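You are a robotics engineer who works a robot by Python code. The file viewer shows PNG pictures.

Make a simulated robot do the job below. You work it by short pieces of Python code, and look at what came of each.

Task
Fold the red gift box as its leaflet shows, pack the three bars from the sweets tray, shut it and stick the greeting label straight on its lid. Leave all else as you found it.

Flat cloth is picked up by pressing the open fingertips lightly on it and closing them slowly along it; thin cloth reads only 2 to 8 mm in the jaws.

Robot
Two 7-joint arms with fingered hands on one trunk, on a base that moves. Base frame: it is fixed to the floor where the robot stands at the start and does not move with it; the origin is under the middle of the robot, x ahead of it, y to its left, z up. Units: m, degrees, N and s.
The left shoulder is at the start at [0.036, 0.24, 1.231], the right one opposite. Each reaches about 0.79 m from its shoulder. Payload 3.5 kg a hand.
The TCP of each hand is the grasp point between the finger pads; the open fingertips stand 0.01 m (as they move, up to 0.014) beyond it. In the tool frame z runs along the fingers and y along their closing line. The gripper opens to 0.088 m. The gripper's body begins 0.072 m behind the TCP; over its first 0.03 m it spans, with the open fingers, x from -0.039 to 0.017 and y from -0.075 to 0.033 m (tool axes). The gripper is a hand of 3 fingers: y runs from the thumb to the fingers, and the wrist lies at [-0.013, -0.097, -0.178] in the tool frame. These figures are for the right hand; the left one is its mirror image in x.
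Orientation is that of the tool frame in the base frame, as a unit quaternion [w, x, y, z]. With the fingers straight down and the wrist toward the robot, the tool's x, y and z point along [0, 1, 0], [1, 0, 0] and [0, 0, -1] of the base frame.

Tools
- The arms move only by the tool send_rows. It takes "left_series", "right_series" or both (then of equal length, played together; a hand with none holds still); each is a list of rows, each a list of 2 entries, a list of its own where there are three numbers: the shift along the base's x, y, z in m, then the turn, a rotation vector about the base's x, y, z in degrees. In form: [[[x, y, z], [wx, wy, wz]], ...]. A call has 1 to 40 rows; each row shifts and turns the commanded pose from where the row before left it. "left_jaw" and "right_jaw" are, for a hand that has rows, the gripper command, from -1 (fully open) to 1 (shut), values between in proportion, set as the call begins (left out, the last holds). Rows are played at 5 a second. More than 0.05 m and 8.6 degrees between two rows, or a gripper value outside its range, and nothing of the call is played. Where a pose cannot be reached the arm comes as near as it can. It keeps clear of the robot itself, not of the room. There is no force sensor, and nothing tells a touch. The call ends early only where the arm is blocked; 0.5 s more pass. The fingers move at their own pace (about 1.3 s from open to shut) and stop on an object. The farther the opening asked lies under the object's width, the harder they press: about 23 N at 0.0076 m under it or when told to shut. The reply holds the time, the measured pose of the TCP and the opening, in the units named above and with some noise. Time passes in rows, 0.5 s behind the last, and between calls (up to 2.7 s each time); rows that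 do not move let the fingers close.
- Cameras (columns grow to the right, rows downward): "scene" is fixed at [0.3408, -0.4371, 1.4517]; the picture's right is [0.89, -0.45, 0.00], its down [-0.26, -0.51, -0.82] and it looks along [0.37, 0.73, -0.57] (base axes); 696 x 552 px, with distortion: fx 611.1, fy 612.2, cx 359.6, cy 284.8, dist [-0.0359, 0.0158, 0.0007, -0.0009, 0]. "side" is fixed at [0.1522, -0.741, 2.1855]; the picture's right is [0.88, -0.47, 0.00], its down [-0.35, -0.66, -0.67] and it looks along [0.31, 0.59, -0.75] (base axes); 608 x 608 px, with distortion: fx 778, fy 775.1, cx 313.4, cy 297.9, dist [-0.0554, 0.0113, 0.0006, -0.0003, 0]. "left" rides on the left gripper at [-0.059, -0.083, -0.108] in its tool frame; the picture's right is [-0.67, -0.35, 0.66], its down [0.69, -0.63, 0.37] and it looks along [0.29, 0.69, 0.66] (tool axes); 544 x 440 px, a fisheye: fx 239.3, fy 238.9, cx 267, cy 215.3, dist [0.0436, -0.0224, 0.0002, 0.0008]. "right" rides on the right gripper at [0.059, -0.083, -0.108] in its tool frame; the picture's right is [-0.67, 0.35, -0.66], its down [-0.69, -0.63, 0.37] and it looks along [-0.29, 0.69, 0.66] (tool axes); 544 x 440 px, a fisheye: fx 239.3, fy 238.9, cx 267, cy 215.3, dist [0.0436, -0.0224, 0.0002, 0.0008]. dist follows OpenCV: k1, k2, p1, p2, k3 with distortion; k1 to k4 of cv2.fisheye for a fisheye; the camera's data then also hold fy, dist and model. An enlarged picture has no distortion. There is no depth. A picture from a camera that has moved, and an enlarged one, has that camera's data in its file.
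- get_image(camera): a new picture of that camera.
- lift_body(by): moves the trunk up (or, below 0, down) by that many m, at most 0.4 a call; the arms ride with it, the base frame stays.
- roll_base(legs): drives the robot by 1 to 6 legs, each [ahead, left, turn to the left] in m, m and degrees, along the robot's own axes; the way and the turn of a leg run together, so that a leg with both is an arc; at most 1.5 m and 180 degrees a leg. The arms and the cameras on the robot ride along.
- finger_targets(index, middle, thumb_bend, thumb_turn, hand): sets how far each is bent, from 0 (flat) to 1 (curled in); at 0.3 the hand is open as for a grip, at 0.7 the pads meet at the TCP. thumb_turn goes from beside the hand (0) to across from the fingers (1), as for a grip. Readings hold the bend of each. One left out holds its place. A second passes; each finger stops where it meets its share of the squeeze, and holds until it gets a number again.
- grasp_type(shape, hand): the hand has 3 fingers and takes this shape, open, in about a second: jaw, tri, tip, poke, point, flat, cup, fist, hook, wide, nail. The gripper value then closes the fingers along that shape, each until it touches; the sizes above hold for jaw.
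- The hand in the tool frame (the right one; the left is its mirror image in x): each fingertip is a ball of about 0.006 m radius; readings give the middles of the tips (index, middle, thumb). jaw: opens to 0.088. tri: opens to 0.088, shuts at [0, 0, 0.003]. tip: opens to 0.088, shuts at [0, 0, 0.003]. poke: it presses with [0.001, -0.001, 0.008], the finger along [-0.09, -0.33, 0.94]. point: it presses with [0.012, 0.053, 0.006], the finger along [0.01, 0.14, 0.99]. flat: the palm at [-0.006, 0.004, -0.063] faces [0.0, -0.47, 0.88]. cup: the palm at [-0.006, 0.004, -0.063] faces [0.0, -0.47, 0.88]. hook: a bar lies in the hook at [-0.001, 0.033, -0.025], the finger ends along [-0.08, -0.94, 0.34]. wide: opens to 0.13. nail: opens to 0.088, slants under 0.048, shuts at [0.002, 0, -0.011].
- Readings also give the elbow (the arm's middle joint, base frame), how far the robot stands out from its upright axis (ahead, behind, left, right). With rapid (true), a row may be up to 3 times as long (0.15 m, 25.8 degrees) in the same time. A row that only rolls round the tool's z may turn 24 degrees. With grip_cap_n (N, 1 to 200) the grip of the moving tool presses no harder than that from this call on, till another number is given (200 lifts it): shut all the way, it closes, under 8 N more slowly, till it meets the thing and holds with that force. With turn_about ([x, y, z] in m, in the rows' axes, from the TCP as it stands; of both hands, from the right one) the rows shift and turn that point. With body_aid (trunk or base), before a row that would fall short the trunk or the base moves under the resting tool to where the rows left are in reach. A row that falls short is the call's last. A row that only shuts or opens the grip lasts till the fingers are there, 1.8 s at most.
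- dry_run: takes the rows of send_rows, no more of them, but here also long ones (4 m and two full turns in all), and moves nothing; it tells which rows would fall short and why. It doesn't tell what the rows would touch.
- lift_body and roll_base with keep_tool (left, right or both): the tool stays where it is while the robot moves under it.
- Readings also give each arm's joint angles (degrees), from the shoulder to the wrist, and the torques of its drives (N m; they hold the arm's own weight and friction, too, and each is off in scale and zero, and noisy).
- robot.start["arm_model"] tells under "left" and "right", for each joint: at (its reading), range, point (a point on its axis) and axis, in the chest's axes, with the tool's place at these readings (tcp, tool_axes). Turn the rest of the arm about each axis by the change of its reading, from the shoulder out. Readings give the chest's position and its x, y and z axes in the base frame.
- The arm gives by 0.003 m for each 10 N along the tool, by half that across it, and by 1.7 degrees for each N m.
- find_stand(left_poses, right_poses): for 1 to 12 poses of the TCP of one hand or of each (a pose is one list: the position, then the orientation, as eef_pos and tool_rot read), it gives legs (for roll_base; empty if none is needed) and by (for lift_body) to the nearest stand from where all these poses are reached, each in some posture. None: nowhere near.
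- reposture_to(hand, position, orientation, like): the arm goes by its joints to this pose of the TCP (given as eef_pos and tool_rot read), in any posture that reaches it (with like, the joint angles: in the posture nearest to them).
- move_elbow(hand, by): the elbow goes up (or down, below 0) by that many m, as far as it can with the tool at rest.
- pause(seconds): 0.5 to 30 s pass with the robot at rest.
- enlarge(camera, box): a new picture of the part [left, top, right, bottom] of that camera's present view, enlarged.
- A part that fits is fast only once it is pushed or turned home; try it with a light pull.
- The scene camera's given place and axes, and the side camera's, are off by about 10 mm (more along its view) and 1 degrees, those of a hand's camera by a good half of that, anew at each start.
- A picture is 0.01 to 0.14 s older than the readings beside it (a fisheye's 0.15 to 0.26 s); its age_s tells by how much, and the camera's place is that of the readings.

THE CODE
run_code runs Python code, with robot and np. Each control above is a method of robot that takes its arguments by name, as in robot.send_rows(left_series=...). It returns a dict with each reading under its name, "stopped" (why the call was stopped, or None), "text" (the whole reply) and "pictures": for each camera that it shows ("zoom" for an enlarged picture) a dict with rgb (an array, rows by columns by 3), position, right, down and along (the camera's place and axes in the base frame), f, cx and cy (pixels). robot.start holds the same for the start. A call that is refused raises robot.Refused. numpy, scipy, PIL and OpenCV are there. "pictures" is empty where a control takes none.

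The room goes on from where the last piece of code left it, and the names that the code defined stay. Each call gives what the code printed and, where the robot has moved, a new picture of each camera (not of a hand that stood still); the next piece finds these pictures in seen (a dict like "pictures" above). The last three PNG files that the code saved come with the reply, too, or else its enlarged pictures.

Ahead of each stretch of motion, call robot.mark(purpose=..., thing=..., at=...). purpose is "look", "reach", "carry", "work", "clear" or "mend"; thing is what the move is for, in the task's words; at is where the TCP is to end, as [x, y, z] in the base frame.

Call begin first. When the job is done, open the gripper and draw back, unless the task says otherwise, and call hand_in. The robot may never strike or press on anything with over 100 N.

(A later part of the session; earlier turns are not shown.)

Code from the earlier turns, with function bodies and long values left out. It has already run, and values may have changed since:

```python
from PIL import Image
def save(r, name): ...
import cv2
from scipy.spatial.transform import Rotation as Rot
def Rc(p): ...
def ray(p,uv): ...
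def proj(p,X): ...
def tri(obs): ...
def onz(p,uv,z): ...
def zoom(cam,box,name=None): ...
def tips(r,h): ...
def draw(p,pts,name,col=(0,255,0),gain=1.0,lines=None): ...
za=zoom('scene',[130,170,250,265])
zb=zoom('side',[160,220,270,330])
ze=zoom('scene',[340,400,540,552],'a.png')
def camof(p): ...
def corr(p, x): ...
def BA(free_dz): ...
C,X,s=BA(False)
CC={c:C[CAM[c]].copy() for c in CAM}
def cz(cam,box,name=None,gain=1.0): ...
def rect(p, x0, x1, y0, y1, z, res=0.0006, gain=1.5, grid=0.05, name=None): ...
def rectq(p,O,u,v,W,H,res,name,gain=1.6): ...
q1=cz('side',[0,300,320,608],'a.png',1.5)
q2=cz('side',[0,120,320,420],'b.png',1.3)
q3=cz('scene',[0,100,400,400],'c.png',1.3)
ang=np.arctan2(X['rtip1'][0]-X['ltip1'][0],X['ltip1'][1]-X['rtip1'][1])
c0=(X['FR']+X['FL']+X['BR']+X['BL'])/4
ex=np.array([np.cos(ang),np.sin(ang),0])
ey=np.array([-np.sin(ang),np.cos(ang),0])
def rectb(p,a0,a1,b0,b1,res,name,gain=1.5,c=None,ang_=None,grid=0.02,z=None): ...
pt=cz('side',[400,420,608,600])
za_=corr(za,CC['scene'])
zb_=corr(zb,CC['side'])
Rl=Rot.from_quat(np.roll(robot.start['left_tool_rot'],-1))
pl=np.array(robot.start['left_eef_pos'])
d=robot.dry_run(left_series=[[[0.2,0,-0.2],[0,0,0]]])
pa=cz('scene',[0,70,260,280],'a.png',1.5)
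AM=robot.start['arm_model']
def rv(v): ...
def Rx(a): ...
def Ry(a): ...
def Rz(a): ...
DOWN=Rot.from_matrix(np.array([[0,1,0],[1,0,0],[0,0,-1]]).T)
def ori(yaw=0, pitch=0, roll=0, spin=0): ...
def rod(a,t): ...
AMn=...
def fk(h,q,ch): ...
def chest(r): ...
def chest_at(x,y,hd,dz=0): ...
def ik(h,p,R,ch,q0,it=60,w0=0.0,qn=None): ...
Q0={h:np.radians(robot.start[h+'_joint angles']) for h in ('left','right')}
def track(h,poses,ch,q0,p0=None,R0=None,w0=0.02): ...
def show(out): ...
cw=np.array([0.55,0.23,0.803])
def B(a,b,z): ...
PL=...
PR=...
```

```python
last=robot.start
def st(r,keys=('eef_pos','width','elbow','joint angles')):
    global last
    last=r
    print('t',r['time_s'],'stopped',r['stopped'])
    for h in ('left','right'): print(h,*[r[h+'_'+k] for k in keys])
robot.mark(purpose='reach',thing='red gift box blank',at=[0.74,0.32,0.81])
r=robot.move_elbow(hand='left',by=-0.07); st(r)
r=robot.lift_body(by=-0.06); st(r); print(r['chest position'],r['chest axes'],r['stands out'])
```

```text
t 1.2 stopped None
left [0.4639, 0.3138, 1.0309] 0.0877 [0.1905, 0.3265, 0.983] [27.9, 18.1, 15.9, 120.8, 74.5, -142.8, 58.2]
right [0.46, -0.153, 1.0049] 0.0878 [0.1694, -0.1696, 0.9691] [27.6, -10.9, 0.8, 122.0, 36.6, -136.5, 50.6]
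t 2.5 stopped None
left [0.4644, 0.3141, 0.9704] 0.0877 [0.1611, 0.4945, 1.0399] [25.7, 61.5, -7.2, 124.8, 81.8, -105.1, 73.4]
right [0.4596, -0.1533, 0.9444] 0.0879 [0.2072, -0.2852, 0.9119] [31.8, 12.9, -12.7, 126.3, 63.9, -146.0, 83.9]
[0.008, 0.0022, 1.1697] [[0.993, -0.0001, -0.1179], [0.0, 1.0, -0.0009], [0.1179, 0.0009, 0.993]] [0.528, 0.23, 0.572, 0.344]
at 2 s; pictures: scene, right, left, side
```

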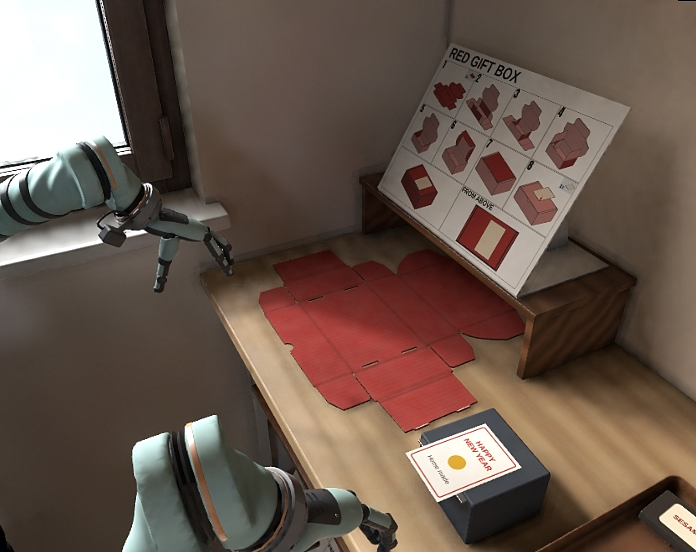

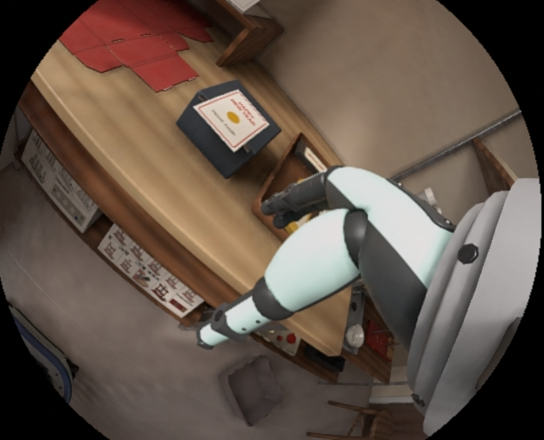

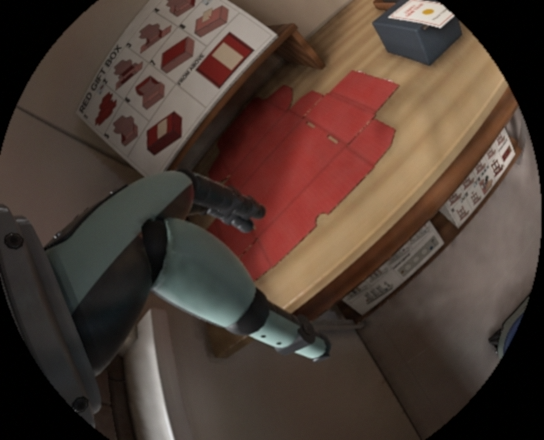

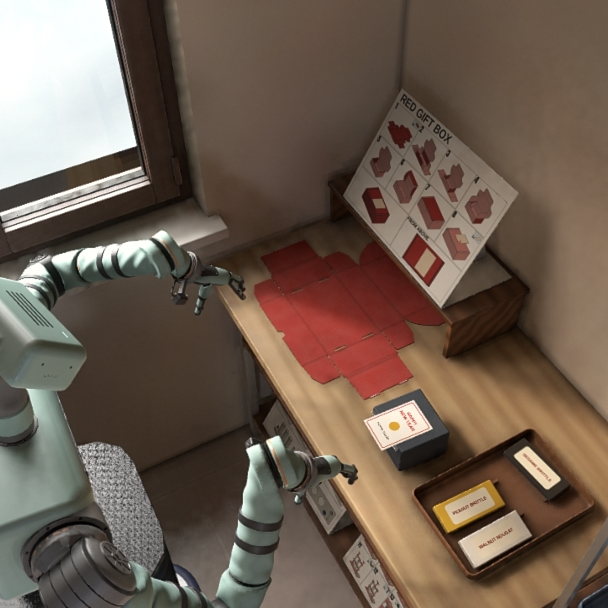

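```python
def pose(r,h): return np.array(r[h+'_eef_pos']),Rot.from_quat(np.roll(r[h+'_tool_rot'],-1))
def swivel(h,q,ch,n=14,step=0.12):
    t,Rt,P,A=fk(h,q,ch); R=Rot.from_matrix(Rt); out=[]
    for sg in (-1,1):
        qq=q.copy(); prev=None; lst=[]
        for k in range(n):
            tt,_,P,A=fk(h,qq,ch); J=np.r_[np.cross(A,tt-P).T,A.T]; nv=np.linalg.svd(J)[2][-1]
            if prev is None: nv*=sg*np.sign(nv[1])
            elif nv@prev<0: nv=-nv
            prev=nv; qq,ep,er,P=ik(h,t,R,ch,qq+step*nv); lst.append((qq.copy(),P[3]))
        out+= lst[::-1]+[(q,fk(h,q,ch)[2][3])] if sg<0 else lst
    return out
for h in ('left','right'):
    m=AMn[h]; mid=m['rng'].mean(1); hr=(m['rng'][:,1]-m['rng'][:,0])/2
    for q,e in swivel(h,np.radians(last[h+'_joint angles']),chest(last),n=9,step=0.2):
        u=(q-mid)/hr; print(h,np.round(np.degrees(q)).astype(int),np.round(e,2),'%.3f %.3f %.3f'%((u**2).sum(),(u**4).sum(),((q-mid)**2).sum()))
d=robot.dry_run(left_series=[[[0.1,0,0],[0,0,0]]]); print(d.keys())
q2=cz('side',[60,110,260,270],'a.png',1.5); q3=cz('scene',[60,90,260,250],'b.png',1.5)
```

```text
left [  38   -1   31  126   68 -159   48] [0.23 0.23 0.92] 2.343 1.517 12.193
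left [  35    4   27  125   74 -158   54] [0.22 0.26 0.91] 2.290 1.426 12.319
left [  32   11   22  125   77 -155   59] [0.21 0.29 0.91] 2.193 1.289 12.127
left [  30   18   18  125   80 -150   63] [0.2  0.33 0.92] 2.063 1.130 11.645
left [  28   25   14  125   81 -143   66] [0.19 0.36 0.93] 1.925 0.982 11.021
left [  26   33   10  125   82 -136   68] [0.18 0.39 0.94] 1.794 0.855 10.361
left [  25   40    6  125   82 -128   69] [0.18 0.42 0.96] 1.676 0.752 9.716
left [  25   47    2  125   82 -120   71] [0.17 0.45 0.98] 1.575 0.668 9.114
left [  25   54   -3  125   82 -113   72] [0.16 0.47 1.01] 1.491 0.602 8.568
left [  26   62   -7  125   82 -105   73] [0.16 0.49 1.04] 1.426 0.550 8.088
left [ 27  68 -12 125  81 -98  75] [0.16 0.51 1.07] 1.380 0.510 7.684
left [ 30  74 -18 125  81 -91  76] [0.16 0.52 1.1 ] 1.353 0.482 7.366
left [ 34  80 -25 125  80 -84  77] [0.16 0.52 1.13] 1.343 0.465 7.146
left [ 38  84 -32 126  79 -79  78] [0.16 0.53 1.15] 1.350 0.460 7.031
left [ 44  88 -40 126  78 -75  79] [0.16 0.53 1.17] 1.371 0.463 7.022
left [ 51  90 -48 126  77 -71  80] [0.16 0.52 1.19] 1.405 0.472 7.113
left [ 57  92 -57 127  76 -68  81] [0.16 0.52 1.21] 1.451 0.486 7.296
left [ 64  93 -65 127  75 -65  82] [0.16 0.52 1.22] 1.509 0.507 7.564
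left [ 72  94 -73 127  74 -63  83] [0.17 0.52 1.23] 1.578 0.534 7.913
right [  30  -20    6  126   27 -135   40] [ 0.17 -0.12  0.91] 2.289 1.648 9.333
right [  30  -20    6  126   27 -135   40] [ 0.17 -0.12  0.91] 2.289 1.648 9.333
right [  30  -20    6  126   27 -135   40] [ 0.17 -0.12  0.91] 2.289 1.649 9.331
right [  30  -19    5  126   28 -136   41] [ 0.17 -0.13  0.91] 2.282 1.624 9.388
right [  29  -15    2  126   34 -139   48] [ 0.18 -0.15  0.91] 2.247 1.495 9.743
right [  29  -10    0  126   41 -142   55] [ 0.18 -0.17  0.9 ] 2.220 1.394 10.141
right [  29   -5   -3  126   47 -144   63] [ 0.19 -0.2   0.9 ] 2.198 1.314 10.566
right [  30    1   -6  126   53 -146   70] [ 0.19 -0.22  0.9 ] 2.178 1.250 10.993
right [  31    7   -9  126   59 -147   77] [ 0.2  -0.25  0.9 ] 2.153 1.195 11.379
right [  32   13  -13  126   64 -146   84] [ 0.21 -0.28  0.91] 2.116 1.138 11.654
right [  34   20  -17  126   68 -144   90] [ 0.22 -0.31  0.92] 2.066 1.077 11.783
right [  36   27  -21  127   71 -140   95] [ 0.23 -0.34  0.94] 2.001 1.011 11.724
right [  39   34  -26  127   74 -135   99] [ 0.24 -0.37  0.97] 1.934 0.946 11.538
right [  42   40  -31  127   75 -129  102] [ 0.25 -0.39  0.99] 1.874 0.888 11.302
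right [  46   46  -37  127   75 -123  105] [ 0.26 -0.41  1.02] 1.828 0.842 11.080
right [  51   51  -44  127   76 -117  107] [ 0.27 -0.43  1.05] 1.800 0.807 10.911
right [  56   56  -50  128   75 -111  109] [ 0.27 -0.43  1.08] 1.791 0.783 10.820
right [  62   59  -57  128   75 -105  111] [ 0.28 -0.44  1.11] 1.800 0.771 10.820
right [  68   62  -65  128   74 -100  113] [ 0.28 -0.44  1.14] 1.827 0.770 10.915
dict_keys(['stopped', 'text', 'every row is in reach', 'left fingertips at the last pose, as now bent (base frame)', 'pictures'])
at 2 s; pictures: scene, side, a.png, b.png
```

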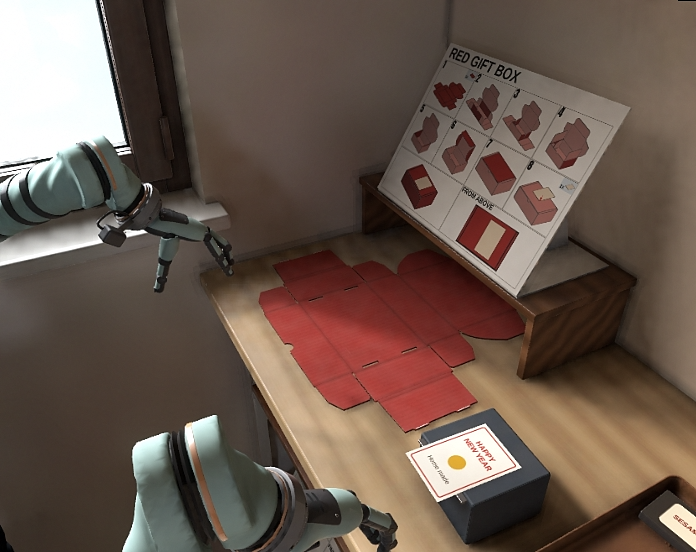

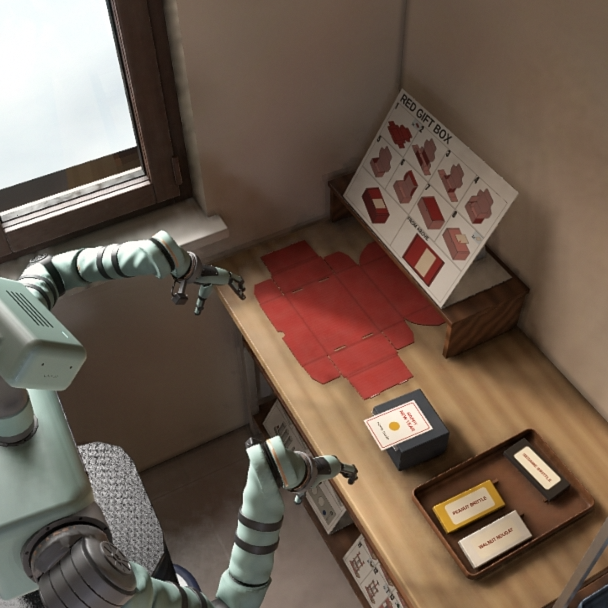

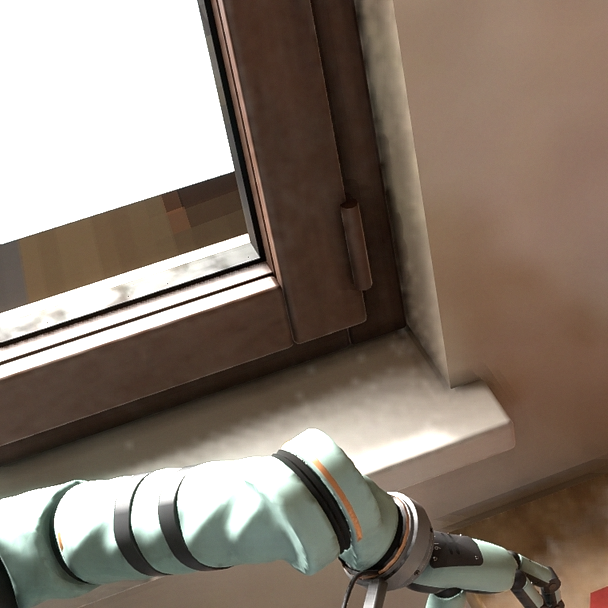

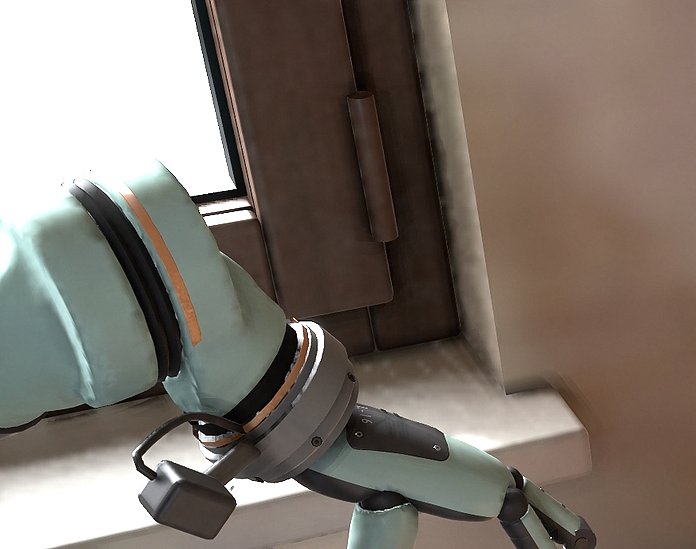

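```python
for a,b in [((449,387),(504,394)),((407,326),(460,335)),((367,315),(393,298)),((512,419),(586,432)),((512,445),(590,470))]: print(tri([(q2,a),(q3,b)]))
CH1=chest(last)
def chest_at(x,y,hd):
    c,R=CH1; Z=Rz(hd).as_matrix(); return Z@(c-[0.0032,-0.0021,0])+[x,y,0],Z@R
def ik2(h,p,R,ch,q0,it=25,w0=0.15):
    m=AMn[h]; q=np.array(q0,float); Rm=R.as_matrix(); lo,hi=m['rng'][:,0]+0.05,m['rng'][:,1]-0.05
    mid=m['rng'].mean(1); hr=(m['rng'][:,1]-m['rng'][:,0])/2
    for k in range(it):
        t,Rt,P,A=fk(h,q,ch)
        e=np.r_[p-t,0.2*Rot.from_matrix(Rm@Rt.T).as_rotvec()]
        J=np.r_[np.cross(A,t-P).T,0.2*A.T]; free=np.ones(7)
        for _ in range(2):
            Jf=J*free; Ji=Jf.T@np.linalg.inv(Jf@Jf.T+2e-4*np.eye(6)); dq=Ji@e
            if k<it-5: dq+=free*((np.eye(7)-Ji@Jf)@(-w0*(q-mid)/hr**2))
            bad=((q+dq<lo)|(q+dq>hi))&(free>0)
            if not bad.any(): break
            free[bad]=0
        s=np.abs(dq).max(); q=np.clip(q+dq*min(1,0.3/max(s,1e-9)),lo,hi)
    t,Rt,P,A=fk(h,q,ch)
    return q,np.linalg.norm(p-t),np.degrees(Rot.from_matrix(Rm@Rt.T).magnitude()),P
def track(h,poses,ch,q0,w0=0.15):
    q=q0.copy(); t,Rt,_,_=fk(h,q,ch); p0=t; R0=Rot.from_matrix(Rt); out=[]
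    for nm,p,R in poses:
        p=np.array(p,float); d=(R*R0.inv()).as_rotvec(); n=int(max(np.linalg.norm(p-p0)/0.05,np.degrees(np.linalg.norm(d))/12,1))+1
        for s in np.arange(1,n+1)/n:
            q,ep,er,P=ik2(h,p0+(p-p0)*s,Rot.from_rotvec(d*s)*R0,ch,q,w0=w0)
        out.append((nm,q.copy(),ep,er,P)); p0,R0=p,R
    return out
Q1={h:np.radians(last[h+'_joint angles']) for h in ('left','right')}
for bs in [(0.11,0.0,12),(0.08,0.0,0)]:
    ch=chest_at(*bs); print(bs); show(track('left',PL,ch,Q1['left'])); show(track('right',PR,ch,Q1['right']))
```

```text
(array([0.5578, 0.6222, 0.9295]), [0.0, 0.0])
(array([0.5547, 0.7051, 0.9315]), [0.0004, 0.0004])
(array([0.5193, 0.691 , 0.9678]), [0.001, 0.001])
(array([0.5889, 0.571 , 0.9227]), [0.0007, 0.0007])
(array([0.5851, 0.5633, 0.9033]), [0.0007, 0.0007])
(0.11, 0.0, 12)
press      [ 61  24 -33  44  56 -58  24] err 0.000 0 elb [0.36 0.36 1.03] wr [0.65 0.34 0.99]
hold       [ 36  40 -42 106  49 -83  68] err 0.000 0 elb [0.24 0.44 0.97] wr [0.47 0.27 0.99]
tilt       [ 21  41 -38 117  24 -70  67] err 0.000 0 elb [0.17 0.44 0.94] wr [0.4  0.27 0.96]
earB0      [ 44  49 -32  69 102 -57  18] err 0.000 0 elb [0.26 0.47 1.03] wr [0.54 0.48 1.  ]
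earB1      [ 37  57 -39 100  75 -55  49] err 0.000 0 elb [0.21 0.5  1.03] wr [0.48 0.39 1.01]
earF0      [ 16  78 -31 115  79 -40  41] err 0.000 0 elb [0.1  0.54 1.09] wr [0.37 0.45 1.01]
side0      [  1  50 -33  81  10  48   7] err 0.000 0 elb [0.06 0.47 0.96] wr [0.28 0.47 0.78]
side1      [ -6  52 -25 104  19  28   6] err 0.000 0 elb [0.03 0.47 0.97] wr [0.28 0.42 0.85]
roll0      [ 74  67 -73  71 -77  92  62] err 0.000 0 elb [0.28 0.5  1.17] wr [0.56 0.5  1.12]
roll1      [ 66  57 -75  72 -76  74  70] err 0.000 0 elb [0.3  0.48 1.11] wr [0.56 0.43 1.01]
hold       [ 65  64 -87 107  44 -37  91] err 0.000 0 elb [0.27 0.5  1.12] wr [0.45 0.33 0.98]
front0     [  6  17 -70  96 -77 -51 115] err 0.000 0 elb [ 0.22 -0.28  0.87] wr [ 0.26 -0.01  0.79]
front1     [ 11  19 -61 106 -60 -43  95] err 0.000 0 elb [ 0.26 -0.29  0.87] wr [ 0.33 -0.01  0.85]
up         [ 21  48 -32 140  30 -69  60] err 0.000 0 elb [ 0.35 -0.4   0.97] wr [ 0.43 -0.14  1.06]
lid0       [ 57  19 -29  42 100 -47  15] err 0.000 0 elb [ 0.47 -0.2   1.  ] wr [ 0.72 -0.07  0.95]
lid1       [ 40  43 -43 110  64 -38  81] err 0.000 0 elb [ 0.42 -0.35  0.99] wr [ 0.54 -0.09  1.02]
earB0      [ 40  28 -42 101  40 -79 102] err 0.000 0 elb [ 0.42 -0.28  0.95] wr [ 0.54 -0.02  1.  ]
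earB1      [  40   11  -44  100   34 -101  108] err 0.000 0 elb [ 0.39 -0.19  0.93] wr [0.48 0.07 1.01]
earF0      [  16    9  -46  126   24 -113  105] err 0.000 0 elb [ 0.27 -0.23  0.87] wr [0.37 0.01 1.01]
hold       [ 36  -4 -43  88  20 -99 102] err 0.000 0 elb [ 0.35 -0.13  0.91] wr [0.45 0.13 0.98]
side0      [  8  17 -68  92 -71 -74 127] err 0.000 0 elb [ 0.23 -0.28  0.87] wr [ 0.28 -0.01  0.78]
side1      [ 10  11 -67 100 -64 -73 110] err 0.000 0 elb [ 0.24 -0.24  0.87] wr [0.28 0.04 0.85]
roll0      [ 66  48 -58 108 100 -69   9] err 0.000 0 elb [ 0.49 -0.31  1.09] wr [ 0.56 -0.04  1.12]
roll1      [ 59  30 -61  90  86 -63   2] err 0.000 0 elb [ 0.48 -0.24  1.02] wr [0.56 0.03 1.01]
bar        [  44   49   -8   41  116 -103  -57] err 0.000 0 elb [ 0.44 -0.37  1.03] wr [ 0.72 -0.43  1.  ]
bar2       [ 68  30  -5  11  43 -46   8] err 0.003 1 elb [ 0.51 -0.24  1.09] wr [ 0.78 -0.27  1.  ]
put        [ 61 -15 -35  48  19 -94  96] err 0.000 0 elb [ 0.39 -0.04  1.  ] wr [0.52 0.22 1.  ]
(0.08, 0.0, 0)
press      [ 51  38 -29  54  58 -60  31] err 0.000 0 elb [0.36 0.38 1.02] wr [0.65 0.34 0.99]
hold       [ 26  50 -33 111  49 -82  72] err 0.000 0 elb [0.25 0.45 0.98] wr [0.47 0.27 0.99]
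tilt       [ 10  47 -28 121  22 -70  72] err 0.000 0 elb [0.17 0.45 0.95] wr [0.4  0.27 0.96]
earB0      [ 31  61 -23  74 105 -53  18] err 0.000 0 elb [0.26 0.49 1.04] wr [0.54 0.48 1.  ]
earB1      [ 23  68 -29 103  75 -49  52] err 0.000 0 elb [0.22 0.51 1.06] wr [0.48 0.39 1.01]
earF0      [ -8  88 -16 116  75 -26  45] err 0.000 0 elb [0.13 0.54 1.15] wr [0.37 0.45 1.01]
side0      [-12  49 -19  82  10  50   6] err 0.000 0 elb [0.07 0.46 0.97] wr [0.28 0.47 0.78]
side1      [-20  49 -12 105  20  31   4] err 0.000 0 elb [0.03 0.47 0.98] wr [0.28 0.42 0.85]
roll0      [ 58  81 -59  76 -77  91  63] err 0.000 0 elb [0.28 0.51 1.17] wr [0.56 0.5  1.12]
roll1      [ 54  70 -65  78 -75  73  71] err 0.000 0 elb [0.3  0.49 1.11] wr [0.56 0.43 1.01]
hold       [ 53  77 -79 111  40 -37  95] err 0.000 0 elb [0.28 0.51 1.13] wr [0.45 0.33 0.98]
front0     [ 12  12 -69  90 -81 -37 112] err 0.000 0 elb [ 0.16 -0.27  0.87] wr [ 0.26 -0.01  0.79]
front1     [ 17  10 -59  96 -58 -29  86] err 0.000 0 elb [ 0.2  -0.26  0.87] wr [ 0.33 -0.01  0.85]
up         [ 39  40 -43 124  35 -60  54] err 0.000 0 elb [ 0.31 -0.39  0.98] wr [ 0.43 -0.14  1.06]
lid0       [ 72   7 -56  25 125 -34   1] err 0.035 7 elb [ 0.41 -0.18  1.05] wr [ 0.66 -0.07  0.96]
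lid1       [ 53  28 -49  90  82 -39  60] err 0.000 0 elb [ 0.37 -0.32  1.  ] wr [ 0.54 -0.09  1.02]
earB0      [ 53  15 -48  80  42 -68  90] err 0.000 0 elb [ 0.37 -0.25  0.98] wr [ 0.54 -0.02  1.  ]
earB1      [ 51   1 -49  81  34 -87  99] err 0.000 0 elb [ 0.35 -0.18  0.96] wr [0.48 0.07 1.01]
earF0      [  30    6  -51  113   30 -106  103] err 0.000 0 elb [ 0.26 -0.23  0.89] wr [0.37 0.01 1.01]
hold       [ 49 -11 -49  69  23 -86  97] err 0.000 0 elb [ 0.32 -0.13  0.96] wr [0.45 0.13 0.98]
side0      [ 17  11 -70  83 -73 -63 126] err 0.000 0 elb [ 0.19 -0.27  0.87] wr [ 0.28 -0.01  0.78]
side1      [ 18   5 -68  92 -63 -63 108] err 0.000 0 elb [ 0.19 -0.23  0.87] wr [0.28 0.04 0.85]
roll0      [ 74  29 -59  86 108 -74  -5] err 0.000 0 elb [ 0.43 -0.29  1.09] wr [ 0.56 -0.04  1.12]
roll1      [ 65  10 -56  66  93 -70 -16] err 0.000 0 elb [ 0.4  -0.21  1.02] wr [0.56 0.03 1.01]
bar        [ 64  30   4  20  86 -98 -69] err 0.022 6 elb [ 0.41 -0.33  1.07] wr [ 0.68 -0.41  1.01]
bar2       [ 77   7  80  20 -35 -37 -11] err 0.057 9 elb [ 0.43 -0.23  1.08] wr [ 0.7  -0.26  1.  ]
put        [ 90 -20 -94  18  79 -58  88] err 0.032 5 elb [ 0.36 -0.04  1.09] wr [0.54 0.17 1.  ]
at 2 s; pictures: none, as the robot has not moved
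```

```python
r=robot.roll_base(legs=[[0.11,-0.005,12]]); st(r); print(r['robot x, y, heading'],r['chest position'],r['stands out'])
```

```text
t 4.3 stopped None
left [0.4964, 0.4111, 0.9708] 0.0877 [0.1618, 0.5223, 1.0425] [25.5, 61.5, -7.1, 124.8, 81.8, -105.0, 73.3]
right [0.5917, -0.0472, 0.9451] 0.0879 [0.3714, -0.2231, 0.9077] [31.7, 12.8, -12.6, 126.4, 63.9, -146.0, 83.9]
[0.1086, 0.0115, 12.1] [0.1155, 0.0095, 1.1712] [0.528, 0.265, 0.572, 0.343]
at 4 s; pictures: scene, right, left, side
```

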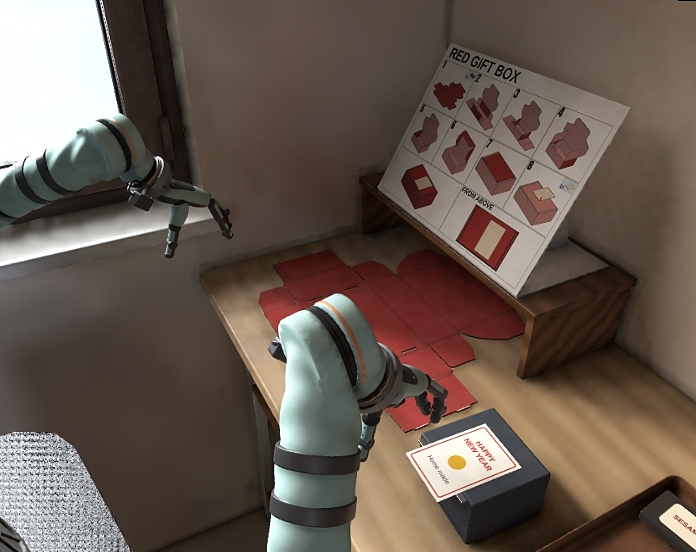

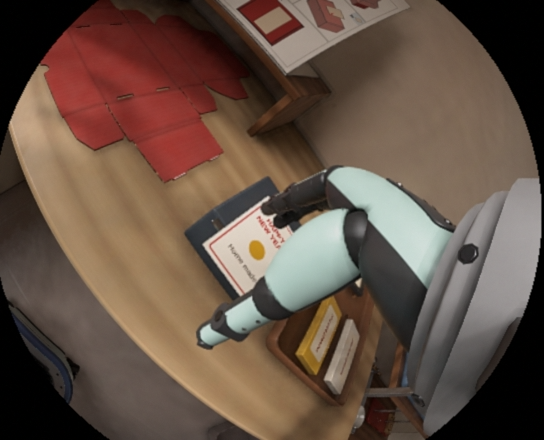

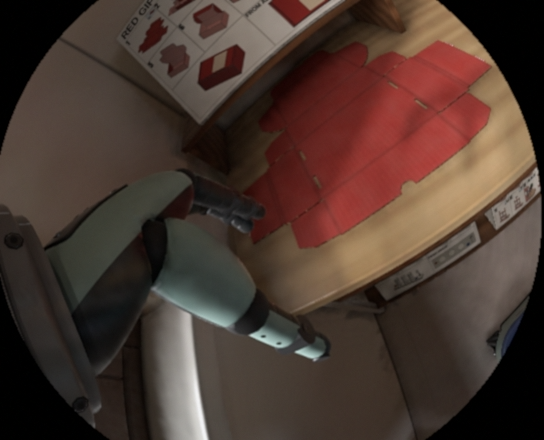

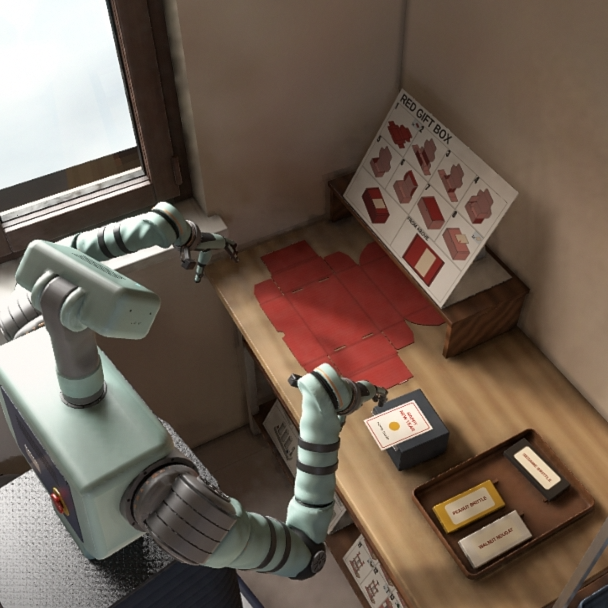

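```python
cmd={h:pose(last,h) for h in ('left','right')}
def dense(h,way,v=0.03,w=6.0,start=None,rc=0.02):
    # way: list of (p,R[,v]); returns samples (p,R) one per row, corners rounded a little
    p0,R0=start if start is not None else cmd[h]
    Ps=[np.array(p0,float)];Rs=[R0];T=[0.0]
    for wp in way:
        p=np.array(wp[0],float); R=wp[1] if wp[1] is not None else Rs[-1]; vv=wp[2] if len(wp)>2 else v
        dt=max(np.linalg.norm(p-Ps[-1])/vv,np.degrees((R*Rs[-1].inv()).magnitude())/w,1e-6)
        Ps.append(p);Rs.append(R);T.append(T[-1]+dt)
    n=max(int(np.ceil(T[-1]-1e-6)),1); out=[]
    for t in np.arange(1,n+1)*T[-1]/n:
        i=min(max(np.searchsorted(T,t-1e-9),1),len(T)-1); s=(t-T[i-1])/(T[i]-T[i-1])
        out.append((Ps[i-1]+(Ps[i]-Ps[i-1])*s,Rot.from_rotvec((Rs[i]*Rs[i-1].inv()).as_rotvec()*s)*Rs[i-1]))
    return out
def rows(h,S):
    p0,R0=cmd[h]; out=[]
    for p,R in S:
        out.append([[float(x) for x in p-p0],[float(x) for x in np.degrees((R*R0.inv()).as_rotvec())]]); p0,R0=p,R
    return out
def pad(S,n,h,front=False):
    if front: return [cmd[h]]*(n-len(S))+S
    return S+[S[-1] if S else cmd[h]]*(n-len(S))
def play(L=None,R=None,lj=None,rj=None,dry=False,quiet=False,**kw):
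    global last
    n=max(len(L or []),len(R or [])); Z={}
    if L is not None: Z['left']=pad(L,n,'left')
    if R is not None: Z['right']=pad(R,n,'right')
    if dry:
        d=robot.dry_run(**{h+'_series':rows(h,S) for h,S in Z.items()}) if n<=40 else robot.dry_run(**{h+'_series':rows(h,S[1::2]+S[-1:]) for h,S in Z.items()})
        print(n,'rows;',d['text']); return d
    for k in range(0,n,40):
        a={h+'_series':rows(h,S[k:k+40]) for h,S in Z.items()}
        if k==0:
            if lj is not None: a['left_jaw']=lj
            if rj is not None: a['right_jaw']=rj
        r=robot.send_rows(**a,**kw); last=r
        for h,S in Z.items(): cmd[h]=S[k:k+40][-1]
        if r['stopped']: print('STOPPED',r['stopped']); print(r['text']); break
    if not quiet: rep(r)
    return r
def rep(r):
    for h in ('left','right'):
        p,R=pose(r,h); print(h,'p',p,'err mm',np.round((p-cmd[h][0])*1000,1),'deg',np.round(np.degrees((R*cmd[h][1].inv()).as_rotvec()),1),'w',r[h+'_width'],'elb',r[h+'_elbow'],'q',np.round(r[h+'_joint angles']).astype(int))
def jw(width): return float(np.clip(1-2*width/0.088,-1,1))
a0=np.degrees(ang)
pP=c0+ex*0.015+ey*0.010
S=dense('left',[(pP+[-0.03,0.005,0.075],ori(a0)),(pP+[0,0,0.035],ori(a0),0.02)],v=0.04)
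play(L=S,dry=True)
robot.mark(purpose='reach',thing='red gift box blank',at=list(pP+[0,0,0.01]))
r=play(L=S,lj=jw(0.048)); print(r['left_fingertips'],tips(r,'left'),r['left_joint torques'],r['chest position'])
```

```text
9 rows; every row is in reach
left fingertips at the last pose, as now bent (base frame): [[0.793, 0.315, 0.838], [0.793, 0.329, 0.837], [0.694, 0.317, 0.839]]
left p [0.745  0.3187 0.8399] err mm [ 1.9 -0.7  1.5] deg [ 0.1  0.1 -0. ] w 0.0478 elb [0.3601, 0.365, 1.0262] q [ 60  24 -31  53  54 -67  34]
right p [ 0.5916 -0.0477  0.9452] err mm [-0.1 -0.5  0.1] deg [0. 0. 0.] w 0.0879 elb [0.3701, -0.2248, 0.9077] q [  32   13  -13  126   64 -146   84]
[[-0.0048, 0.0302, 0.0035], [0.0085, 0.0302, 0.0025], [0.0001, -0.031, 0.0031]] [[0.7753 0.3147 0.8364]
 [0.775  0.328  0.8374]
 [0.714  0.318  0.8368]] [14.91, 4.41, 3.59, 3.56, -0.06, 0.19, 0.05] [0.1167, 0.0085, 1.1696]
at 7 s; pictures: scene, left, side
```

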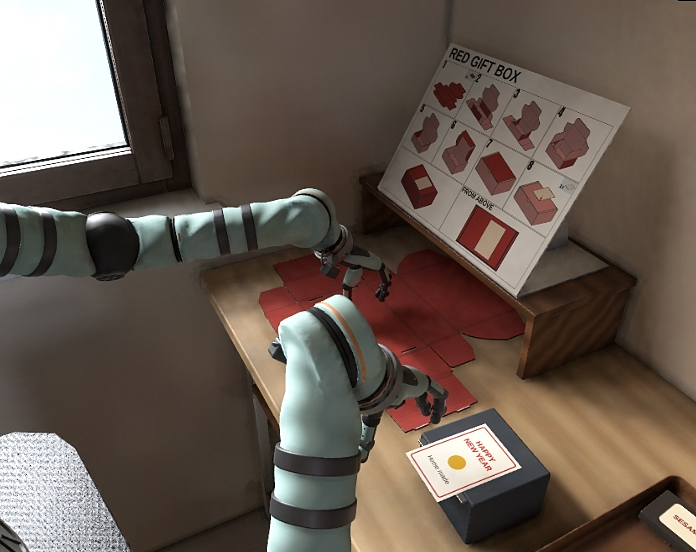

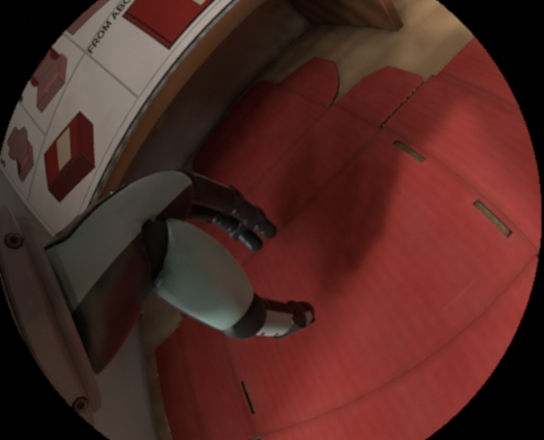

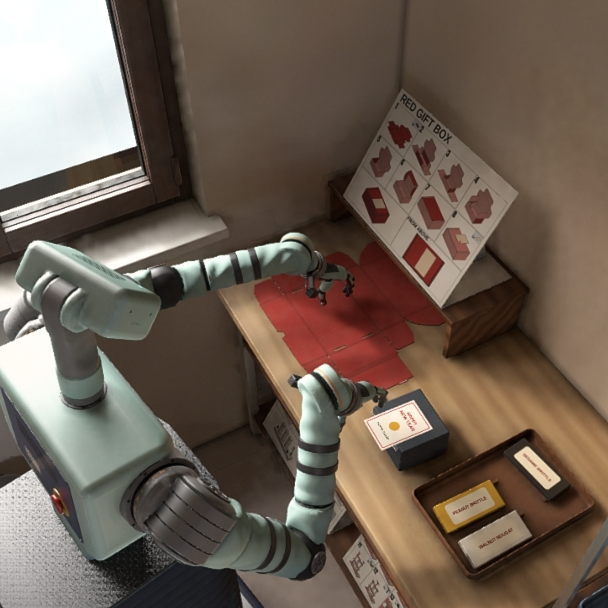

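```python
zn=zoom('left',[360,100,530,260],'a.png')
zo=zoom('left',[200,200,380,440]); tl2=tips(last,'left'); draw(corr(zo,CC['left']),list(tl2)+[X['sLF']],'b.png',gain=1.6)
zp=zoom('side',[290,240,370,320]); draw(corr(zp,CC['side']),list(tl2),'c.png',gain=1.6)
print(proj(corr(zn,CC['left']),np.array([X['sRB'],X['sRF'],X['BR']])),proj(corr(zo,CC['left']),np.array(list(tl2)+[X['sLF']])),proj(corr(zp,CC['side']),tl2))
```

```text
[[223.0736 404.7499]
 [365.369  475.8728]
 [192.7159 380.4504]] [[219.011   43.4886]
 [198.1638  61.8401]
 [273.102  174.203 ]
 [183.2669 349.7349]] [[442.1535 414.4664]
 [420.2763 384.5742]
 [261.8646 476.5198]]
at 7 s; pictures: a.png, b.png, c.png
```

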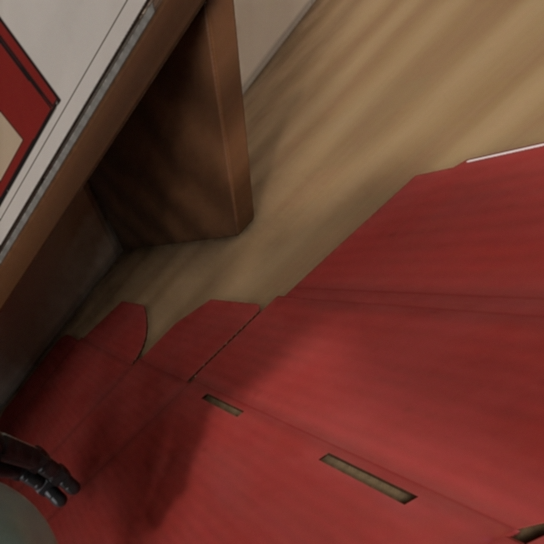

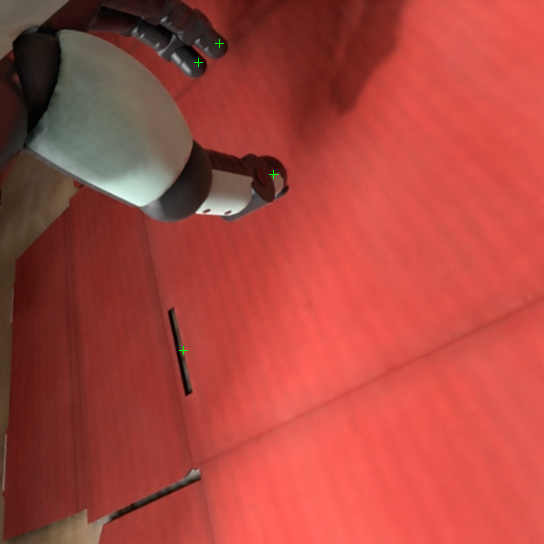

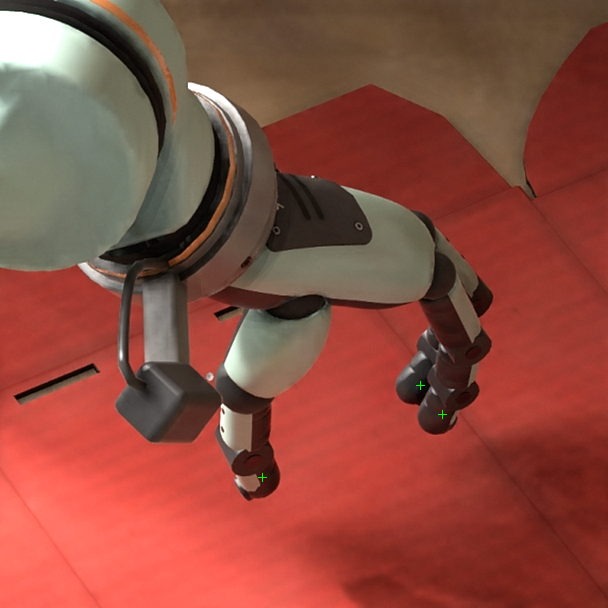

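```python
def force(r,h,r0):
    # rough external force from the change of torques
    q=np.radians(r[h+'_joint angles']); t,Rt,P,A=fk(h,q,chest(r)); J=np.cross(A,t-P)
    d=np.array(r[h+'_joint torques'])-np.array(r0[h+'_joint torques'])
    W=np.array([1,1,1,1.5,4,4,4])[:,None]
    return -np.linalg.lstsq(J*W,d*W[:,0],rcond=None)[0]
r0=last
p=cmd['left'][0].copy(); 
S=dense('left',[([p[0],p[1],0.816],None,0.012),([p[0],p[1],0.8093],None,0.003)])
r=play(L=S); print(r['left_fingertips'],r['left_bend'],tips(r,'left'),r['left_joint torques'],force(r,'left',r0))
```

```text
left p [0.7445 0.3184 0.8129] err mm [ 1.4 -1.   3.6] deg [ 0.1 -0.1  0.2] w 0.0478 elb [0.3629, 0.3547, 1.0197] q [ 59  23 -32  48  52 -61  31]
right p [ 0.5903 -0.0482  0.9453] err mm [-1.4 -1.   0.2] deg [0. 0. 0.] w 0.0879 elb [0.371, -0.2265, 0.9105] q [  32   13  -13  126   64 -146   84]
[[-0.0048, 0.0302, 0.0035], [0.0085, 0.0302, 0.0025], [0.0001, -0.031, 0.0031]] [0.48, 0.48, 0.48, 1.0] [[0.7748 0.3145 0.8094]
 [0.7745 0.3278 0.8105]
 [0.7135 0.3176 0.8098]] [11.85, 2.14, 2.09, 2.45, 0.14, -0.1, -0.08] [-0.62    1.5378  6.0774]
at 8 s; pictures: scene, left, side
```

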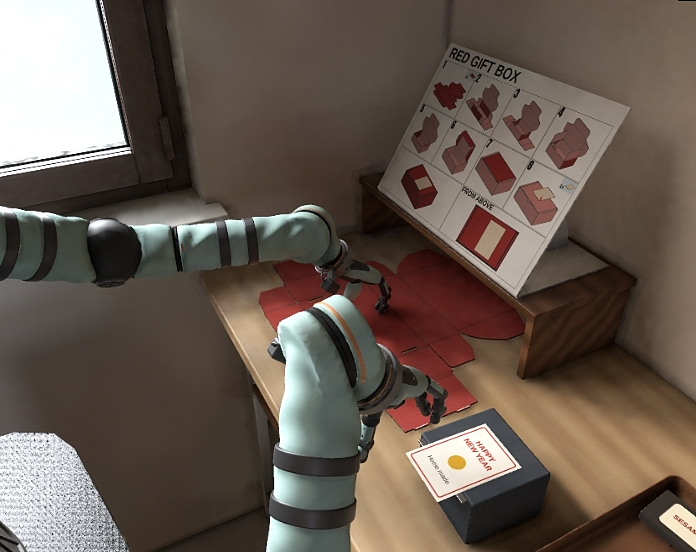

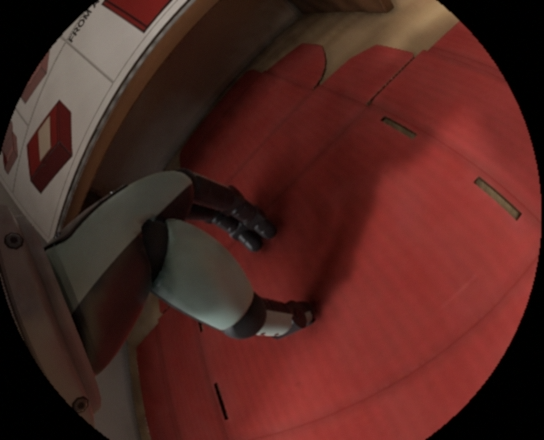

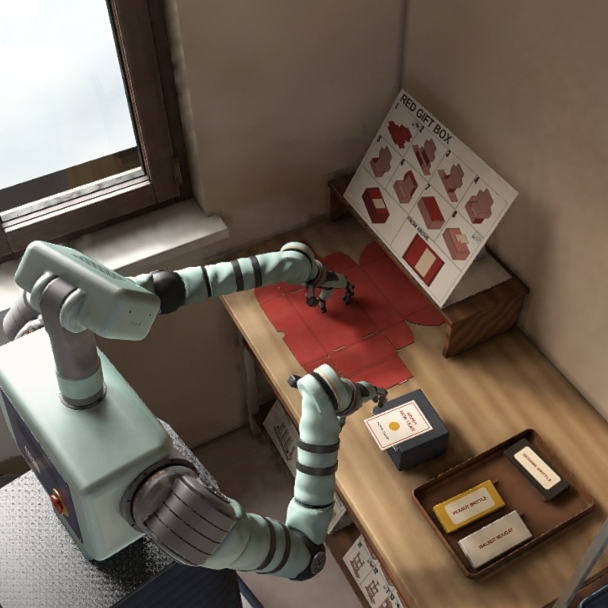

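```python
from matplotlib.path import Path as MP
```

```text
Traceback (most recent call last):
  File "code26", line 1, in <module>
    from matplotlib.path import Path as MP
ModuleNotFoundError: No module named 'matplotlib'
at 8 s; pictures: none, as the robot has not moved
```

```python
ZM=0.802  # mid-plane of the flat card
# panels in flat coordinates (mm): name: (parent, hinge point, outward direction, polygon)
def mir(P): return [(a,-b) for a,b in P]
def mira(P): return [(-a,b) for a,b in P]
ear=[(72,104.3),(72,164),(76,168),(119,168),(132,144),(134,104.3)]
dust=[(139,97),(141,110),(149,122),(162,134),(180,147),(195,156),(244,156),(263,97)]
so=[(-70.5,107),(-70.5,175),(70.5,175),(70.5,107)]; sp=[(-66,175),(-66,181.5),(66,181.5),(66,175)]; si=[(-66,181.5),(-63,247.5),(63,247.5),(66,181.5)]
PAN={'floor':(None,None,None,[(-69,-107),(-69,107),(69,107),(69,-107)]),
'front':('floor',(-69,0),(-1,0),[(-69,-105.7),(-69,105.7),(-137,105.7),(-137,-105.7)]),
'back':('floor',(69,0),(1,0),[(69,-105.7),(69,105.7),(137,105.7),(137,-105.7)]),
'eFL':('front',(0,104.3),(0,1),mira(ear)),'eFR':('front',(0,-104.3),(0,-1),mir(mira(ear))),
'eBL':('back',(0,104.3),(0,1),ear),'eBR':('back',(0,-104.3),(0,-1),mir(ear)),
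'lid':('back',(137,0),(1,0),[(137,-97),(137,97),(270,97),(270,-97)]),
'dL':('lid',(0,97),(0,1),dust),'dR':('lid',(0,-97),(0,-1),mir(dust)),
'tuck':('lid',(270,0),(1,0),[(270,-93),(270,93),(313,93),(326,87),(333,73),(333,-73),(326,-87),(313,-93)]),
'oL':('floor',(0,107),(0,1),so),'sL':('oL',(0,175),(0,1),sp),'iL':('sL',(0,181.5),(0,1),si),
'oR':('floor',(0,-107),(0,-1),mir(so)),'sR':('oR',(0,-175),(0,-1),mir(sp)),'iR':('sR',(0,-181.5),(0,-1),mir(si))}
def boxT(s):
    R0=(Rz(s.get('yaw',0))*Ry(-s.get('tilt',0))*Rx(s.get('roll',0))).as_matrix(); T={'floor':(R0,np.array([s['x'],s['y'],s.get('z',ZM)]))}
    for n,(par,hp,d,poly) in PAN.items():
        if par is None: continue
        ax=np.cross([d[0],d[1],0],[0,0,1.]); Rh=rod(ax,np.radians(s.get(n,0))); h=np.array([hp[0],hp[1],0])/1000
        Rp,tp=T[par]; T[n]=(Rp@Rh,tp+Rp@(h-Rh@h))
    return T
def bpt(s,n,a,b,z=0):
    R,t=boxT(s)[n]; return R@np.array([a,b,z])/1000+t
def bpolys(s):
    T=boxT(s); return {n:(np.c_[np.array(PAN[n][3]),np.zeros(len(PAN[n][3]))]/1000)@T[n][0].T+T[n][1] for n in PAN}
def overlay(p,s,name,gain=1.4,extra=(),only=None):
    im=np.clip(p['rgb']*float(gain),0,255).astype(np.uint8).copy()
    for n,P in bpolys(s).items():
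        if only and n not in only: continue
        Q=np.concatenate([np.linspace(P[i],P[(i+1)%len(P)],8) for i in range(len(P))])
        u=proj(p,Q); u=np.clip(u,-1e4,1e4); cv2.polylines(im,[np.round(u*16).astype(np.int32)],True,(0,255,120),1,cv2.LINE_AA,4)
    for Xp in extra:
        u=proj(p,Xp); cv2.drawMarker(im,(int(round(u[0])),int(round(u[1]))),(255,255,0),cv2.MARKER_CROSS,9,1)
    Image.fromarray(im).save(name)
def handS(h,w=0.088):
    # spheres in the tool frame (left hand; mirrored for the right)
    k=1-w/0.088; y=w/2+0.0062
    L=lambda a,b:np.array(a)*(1-k)+np.array(b)*k
    ch={'index':[((-0.005,0.026,-0.067),.009),(L((-0.005,0.037,-0.031),(-0.005,0.027,-0.030)),.008),(L((-0.005,0.045,-0.010),(-0.005,0.014,-0.008)),.0075),((-0.0048,y,0.003),.006)],
        'middle':[((0.011,0.030,-0.070),.009),(L((0.010,0.053,-0.035),(0.010,0.040,-0.028)),.008),(L((0.009,0.053,-0.012),(0.009,0.019,-0.007)),.0075),((0.009,y,0.003),.006)],
        'thumb':[((-0.005,-0.026,-0.075),.014),(L((0,-0.036,-0.0425),(0,-0.034,-0.040)),.012),(L((0,-0.045,-0.016),(0,-0.020,-0.012)),.008),((0,-y,0.003),.006)],
        'palm':[((0.004,0.018,-0.076),.016),((0.008,-0.02,-0.095),.021),((0.013,-0.05,-0.115),.028)],
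        'wrist':[((0.013,-0.066,-0.136),.041),((0.013,-0.097,-0.178),.055)],
        'cam':[((-0.059,-0.086,-0.111),.02),((-0.03,-0.075,-0.125),.012)]}
    Cc=[];rr=[];nn=[]
    for n,c in ch.items():
        for (a,ra),(b,rb) in zip(c[:-1],c[1:]):
            for s in np.linspace(0,1,5): Cc.append(np.array(a)*(1-s)+np.array(b)*s); rr.append(ra*(1-s)+rb*s); nn.append(n)
    Cc=np.array(Cc)
    if h=='right': Cc[:,0]*=-1
    return Cc,np.array(rr),np.array(nn)
def polyd(Q,poly):
    P=np.array(poly)/1000.; E=np.roll(P,-1,0)-P; D=Q[:,None,:2]-P[None]
    t=np.clip((D*E).sum(-1)/(E*E).sum(-1),0,1); d=np.linalg.norm(D-t[...,None]*E,axis=-1).min(1)
    cr=E[None,:,0]*D[...,1]-E[None,:,1]*D[...,0]; ins=(cr>=0).all(1)|(cr<=0).all(1)
    return np.hypot(np.where(ins,0,d),Q[:,2])
OBS={'table':([0.521,-0.5,0.77],[1.1,0.6,0.8007]),'disp':([0.64,-0.122,0.8],[0.756,-0.005,0.875]),'label':([0.614,-0.107,0.874],[0.733,-0.023,0.878]),
'shelf':([0.883,0.066,0.8],[1.1,0.6,0.93]),'sill':([-1,0.565,0.895],[0.589,0.8,0.93]),'wall':([0.555,0.615,0],[2,0.8,2]),'wall2':([-1,0.61,0],[2,0.8,0.9]),'window':([-1,0.68,0],[2,0.8,2])}
def clear(h,p,R,w,s,thr=0.004,other=None):
    Cc,rr,nn=handS(h,w); Wd=R.apply(Cc)+p; out={}
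    def add(n,d):
        for part in np.unique(nn[d<thr]): out[part+'-'+n]=int(round(d[nn==part].min()*1000))
    if s is not None:
        for n,(Rp,tp) in boxT(s).items(): add(n,polyd((Wd-tp)@Rp,PAN[n][3])-rr-0.00135)
    for n,(lo,hi) in OBS.items(): add(n,np.linalg.norm(Wd-np.clip(Wd,lo,hi),axis=1)-rr)
    if other is not None:
        h2='left' if h=='right' else 'right'; C2,r2,n2=handS(h2,other[2]); W2=other[1].apply(C2)+other[0]
        D=np.linalg.norm(Wd[:,None]-W2[None],axis=-1)-rr[:,None]-r2[None]; i,j=np.unravel_index(D.argmin(),D.shape)
        if D.min()<0.05: out['HANDS %s-%s'%(nn[i],n2[j])]=int(round(D.min()*1000))
    return {str(k):v for k,v in out.items()}
def tipoff(h,which,w):
    y=w/2+0.0062; sg=1 if h=='left' else -1
    return np.array({'index':(-0.0048*sg,y,0.003),'middle':(0.009*sg,y,0.003),'fingers':(0.002*sg,y,0.003),'thumb':(0,-y,0.003)}[which])
def at(h,which,w,Xp,R): return (np.array(Xp)-R.apply(tipoff(h,which,w)),R)
def qs(h,S,every=1):
    q=np.radians(last[h+'_joint angles']); ch=chest(last)
    for i,(p,R) in enumerate(S):
        q,ep,er,P=ik2(h,p,R,ch,q,it=12,w0=0.1)
        if i%every==every-1 or i==len(S)-1 or ep>0.003: print(i,np.round(p,3),np.round(np.degrees(q)).astype(int),'err %.3f %.0f'%(ep,er),'elb',np.round(P[3],2),'wr',np.round(P[5],2))
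ze_=corr(ze,CC['scene']); print([onz(ze_,u,0.874) for u in [(280,128),(528,38),(458,378)]])
bs={'x':0.55,'y':0.23,'yaw':0}
pL=np.array([0.565,0.24,0.8128])
RF=ori(55,55)
for th in [0,15,30,45,60,75,90,105,120]:
    s=dict(bs,front=th); p,R=at('right','middle',0.088,bpt(s,'front',-69-50,-72,-7.4),RF)
    print(th,np.round(p,3),clear('right',p,R,0.088,s,other=(pL,ori(),0.048)),clear('left',pL,ori(),0.048,s))
```

```text
[array([ 0.652 , -0.0065,  0.874 ]), array([ 0.7588, -0.0109,  0.874 ]), array([ 0.6476, -0.121 ,  0.874 ])]
0 [0.406 0.138 0.755] {'index-front': -4, 'middle-front': -8} {'index-floor': 0, 'middle-floor': 0, 'thumb-floor': 0, 'index-table': 3, 'middle-table': 3, 'thumb-table': 3}
15 [0.405 0.138 0.768] {'index-front': 1, 'middle-front': -8} {'index-floor': 0, 'middle-floor': 0, 'thumb-floor': 0, 'index-table': 3, 'middle-table': 3, 'thumb-table': 3}
30 [0.409 0.138 0.781] {'middle-front': -8} {'index-floor': 0, 'middle-floor': 0, 'thumb-floor': 0, 'index-table': 3, 'middle-table': 3, 'thumb-table': 3}
45 [0.415 0.138 0.793] {'middle-front': -6} {'index-floor': 0, 'middle-floor': 0, 'thumb-floor': 0, 'index-table': 3, 'middle-table': 3, 'thumb-table': 3}
60 [0.424 0.138 0.802] {'middle-front': -2} {'index-floor': 0, 'middle-floor': 0, 'thumb-floor': 0, 'index-table': 3, 'middle-table': 3, 'thumb-table': 3}
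75 [0.436 0.138 0.809] {'middle-front': 0, 'HANDS middle-cam': 48} {'index-floor': 0, 'middle-floor': 0, 'thumb-floor': 0, 'index-table': 3, 'middle-table': 3, 'thumb-table': 3}
90 [0.448 0.138 0.813] {'middle-front': 0, 'HANDS middle-cam': 42} {'index-floor': 0, 'middle-floor': 0, 'thumb-floor': 0, 'index-table': 3, 'middle-table': 3, 'thumb-table': 3}
105 [0.461 0.138 0.813] {'middle-front': 0, 'HANDS middle-cam': 39} {'index-floor': 0, 'middle-floor': 0, 'thumb-floor': 0, 'index-table': 3, 'middle-table': 3, 'thumb-table': 3}
120 [0.474 0.138 0.81 ] {'middle-front': 0, 'HANDS middle-cam': 42} {'index-floor': 0, 'middle-floor': 0, 'thumb-floor': 0, 'thumb-front': 3, 'index-table': 3, 'middle-table': 3, 'thumb-table': 3}
at 8 s; pictures: none, as the robot has not moved
```

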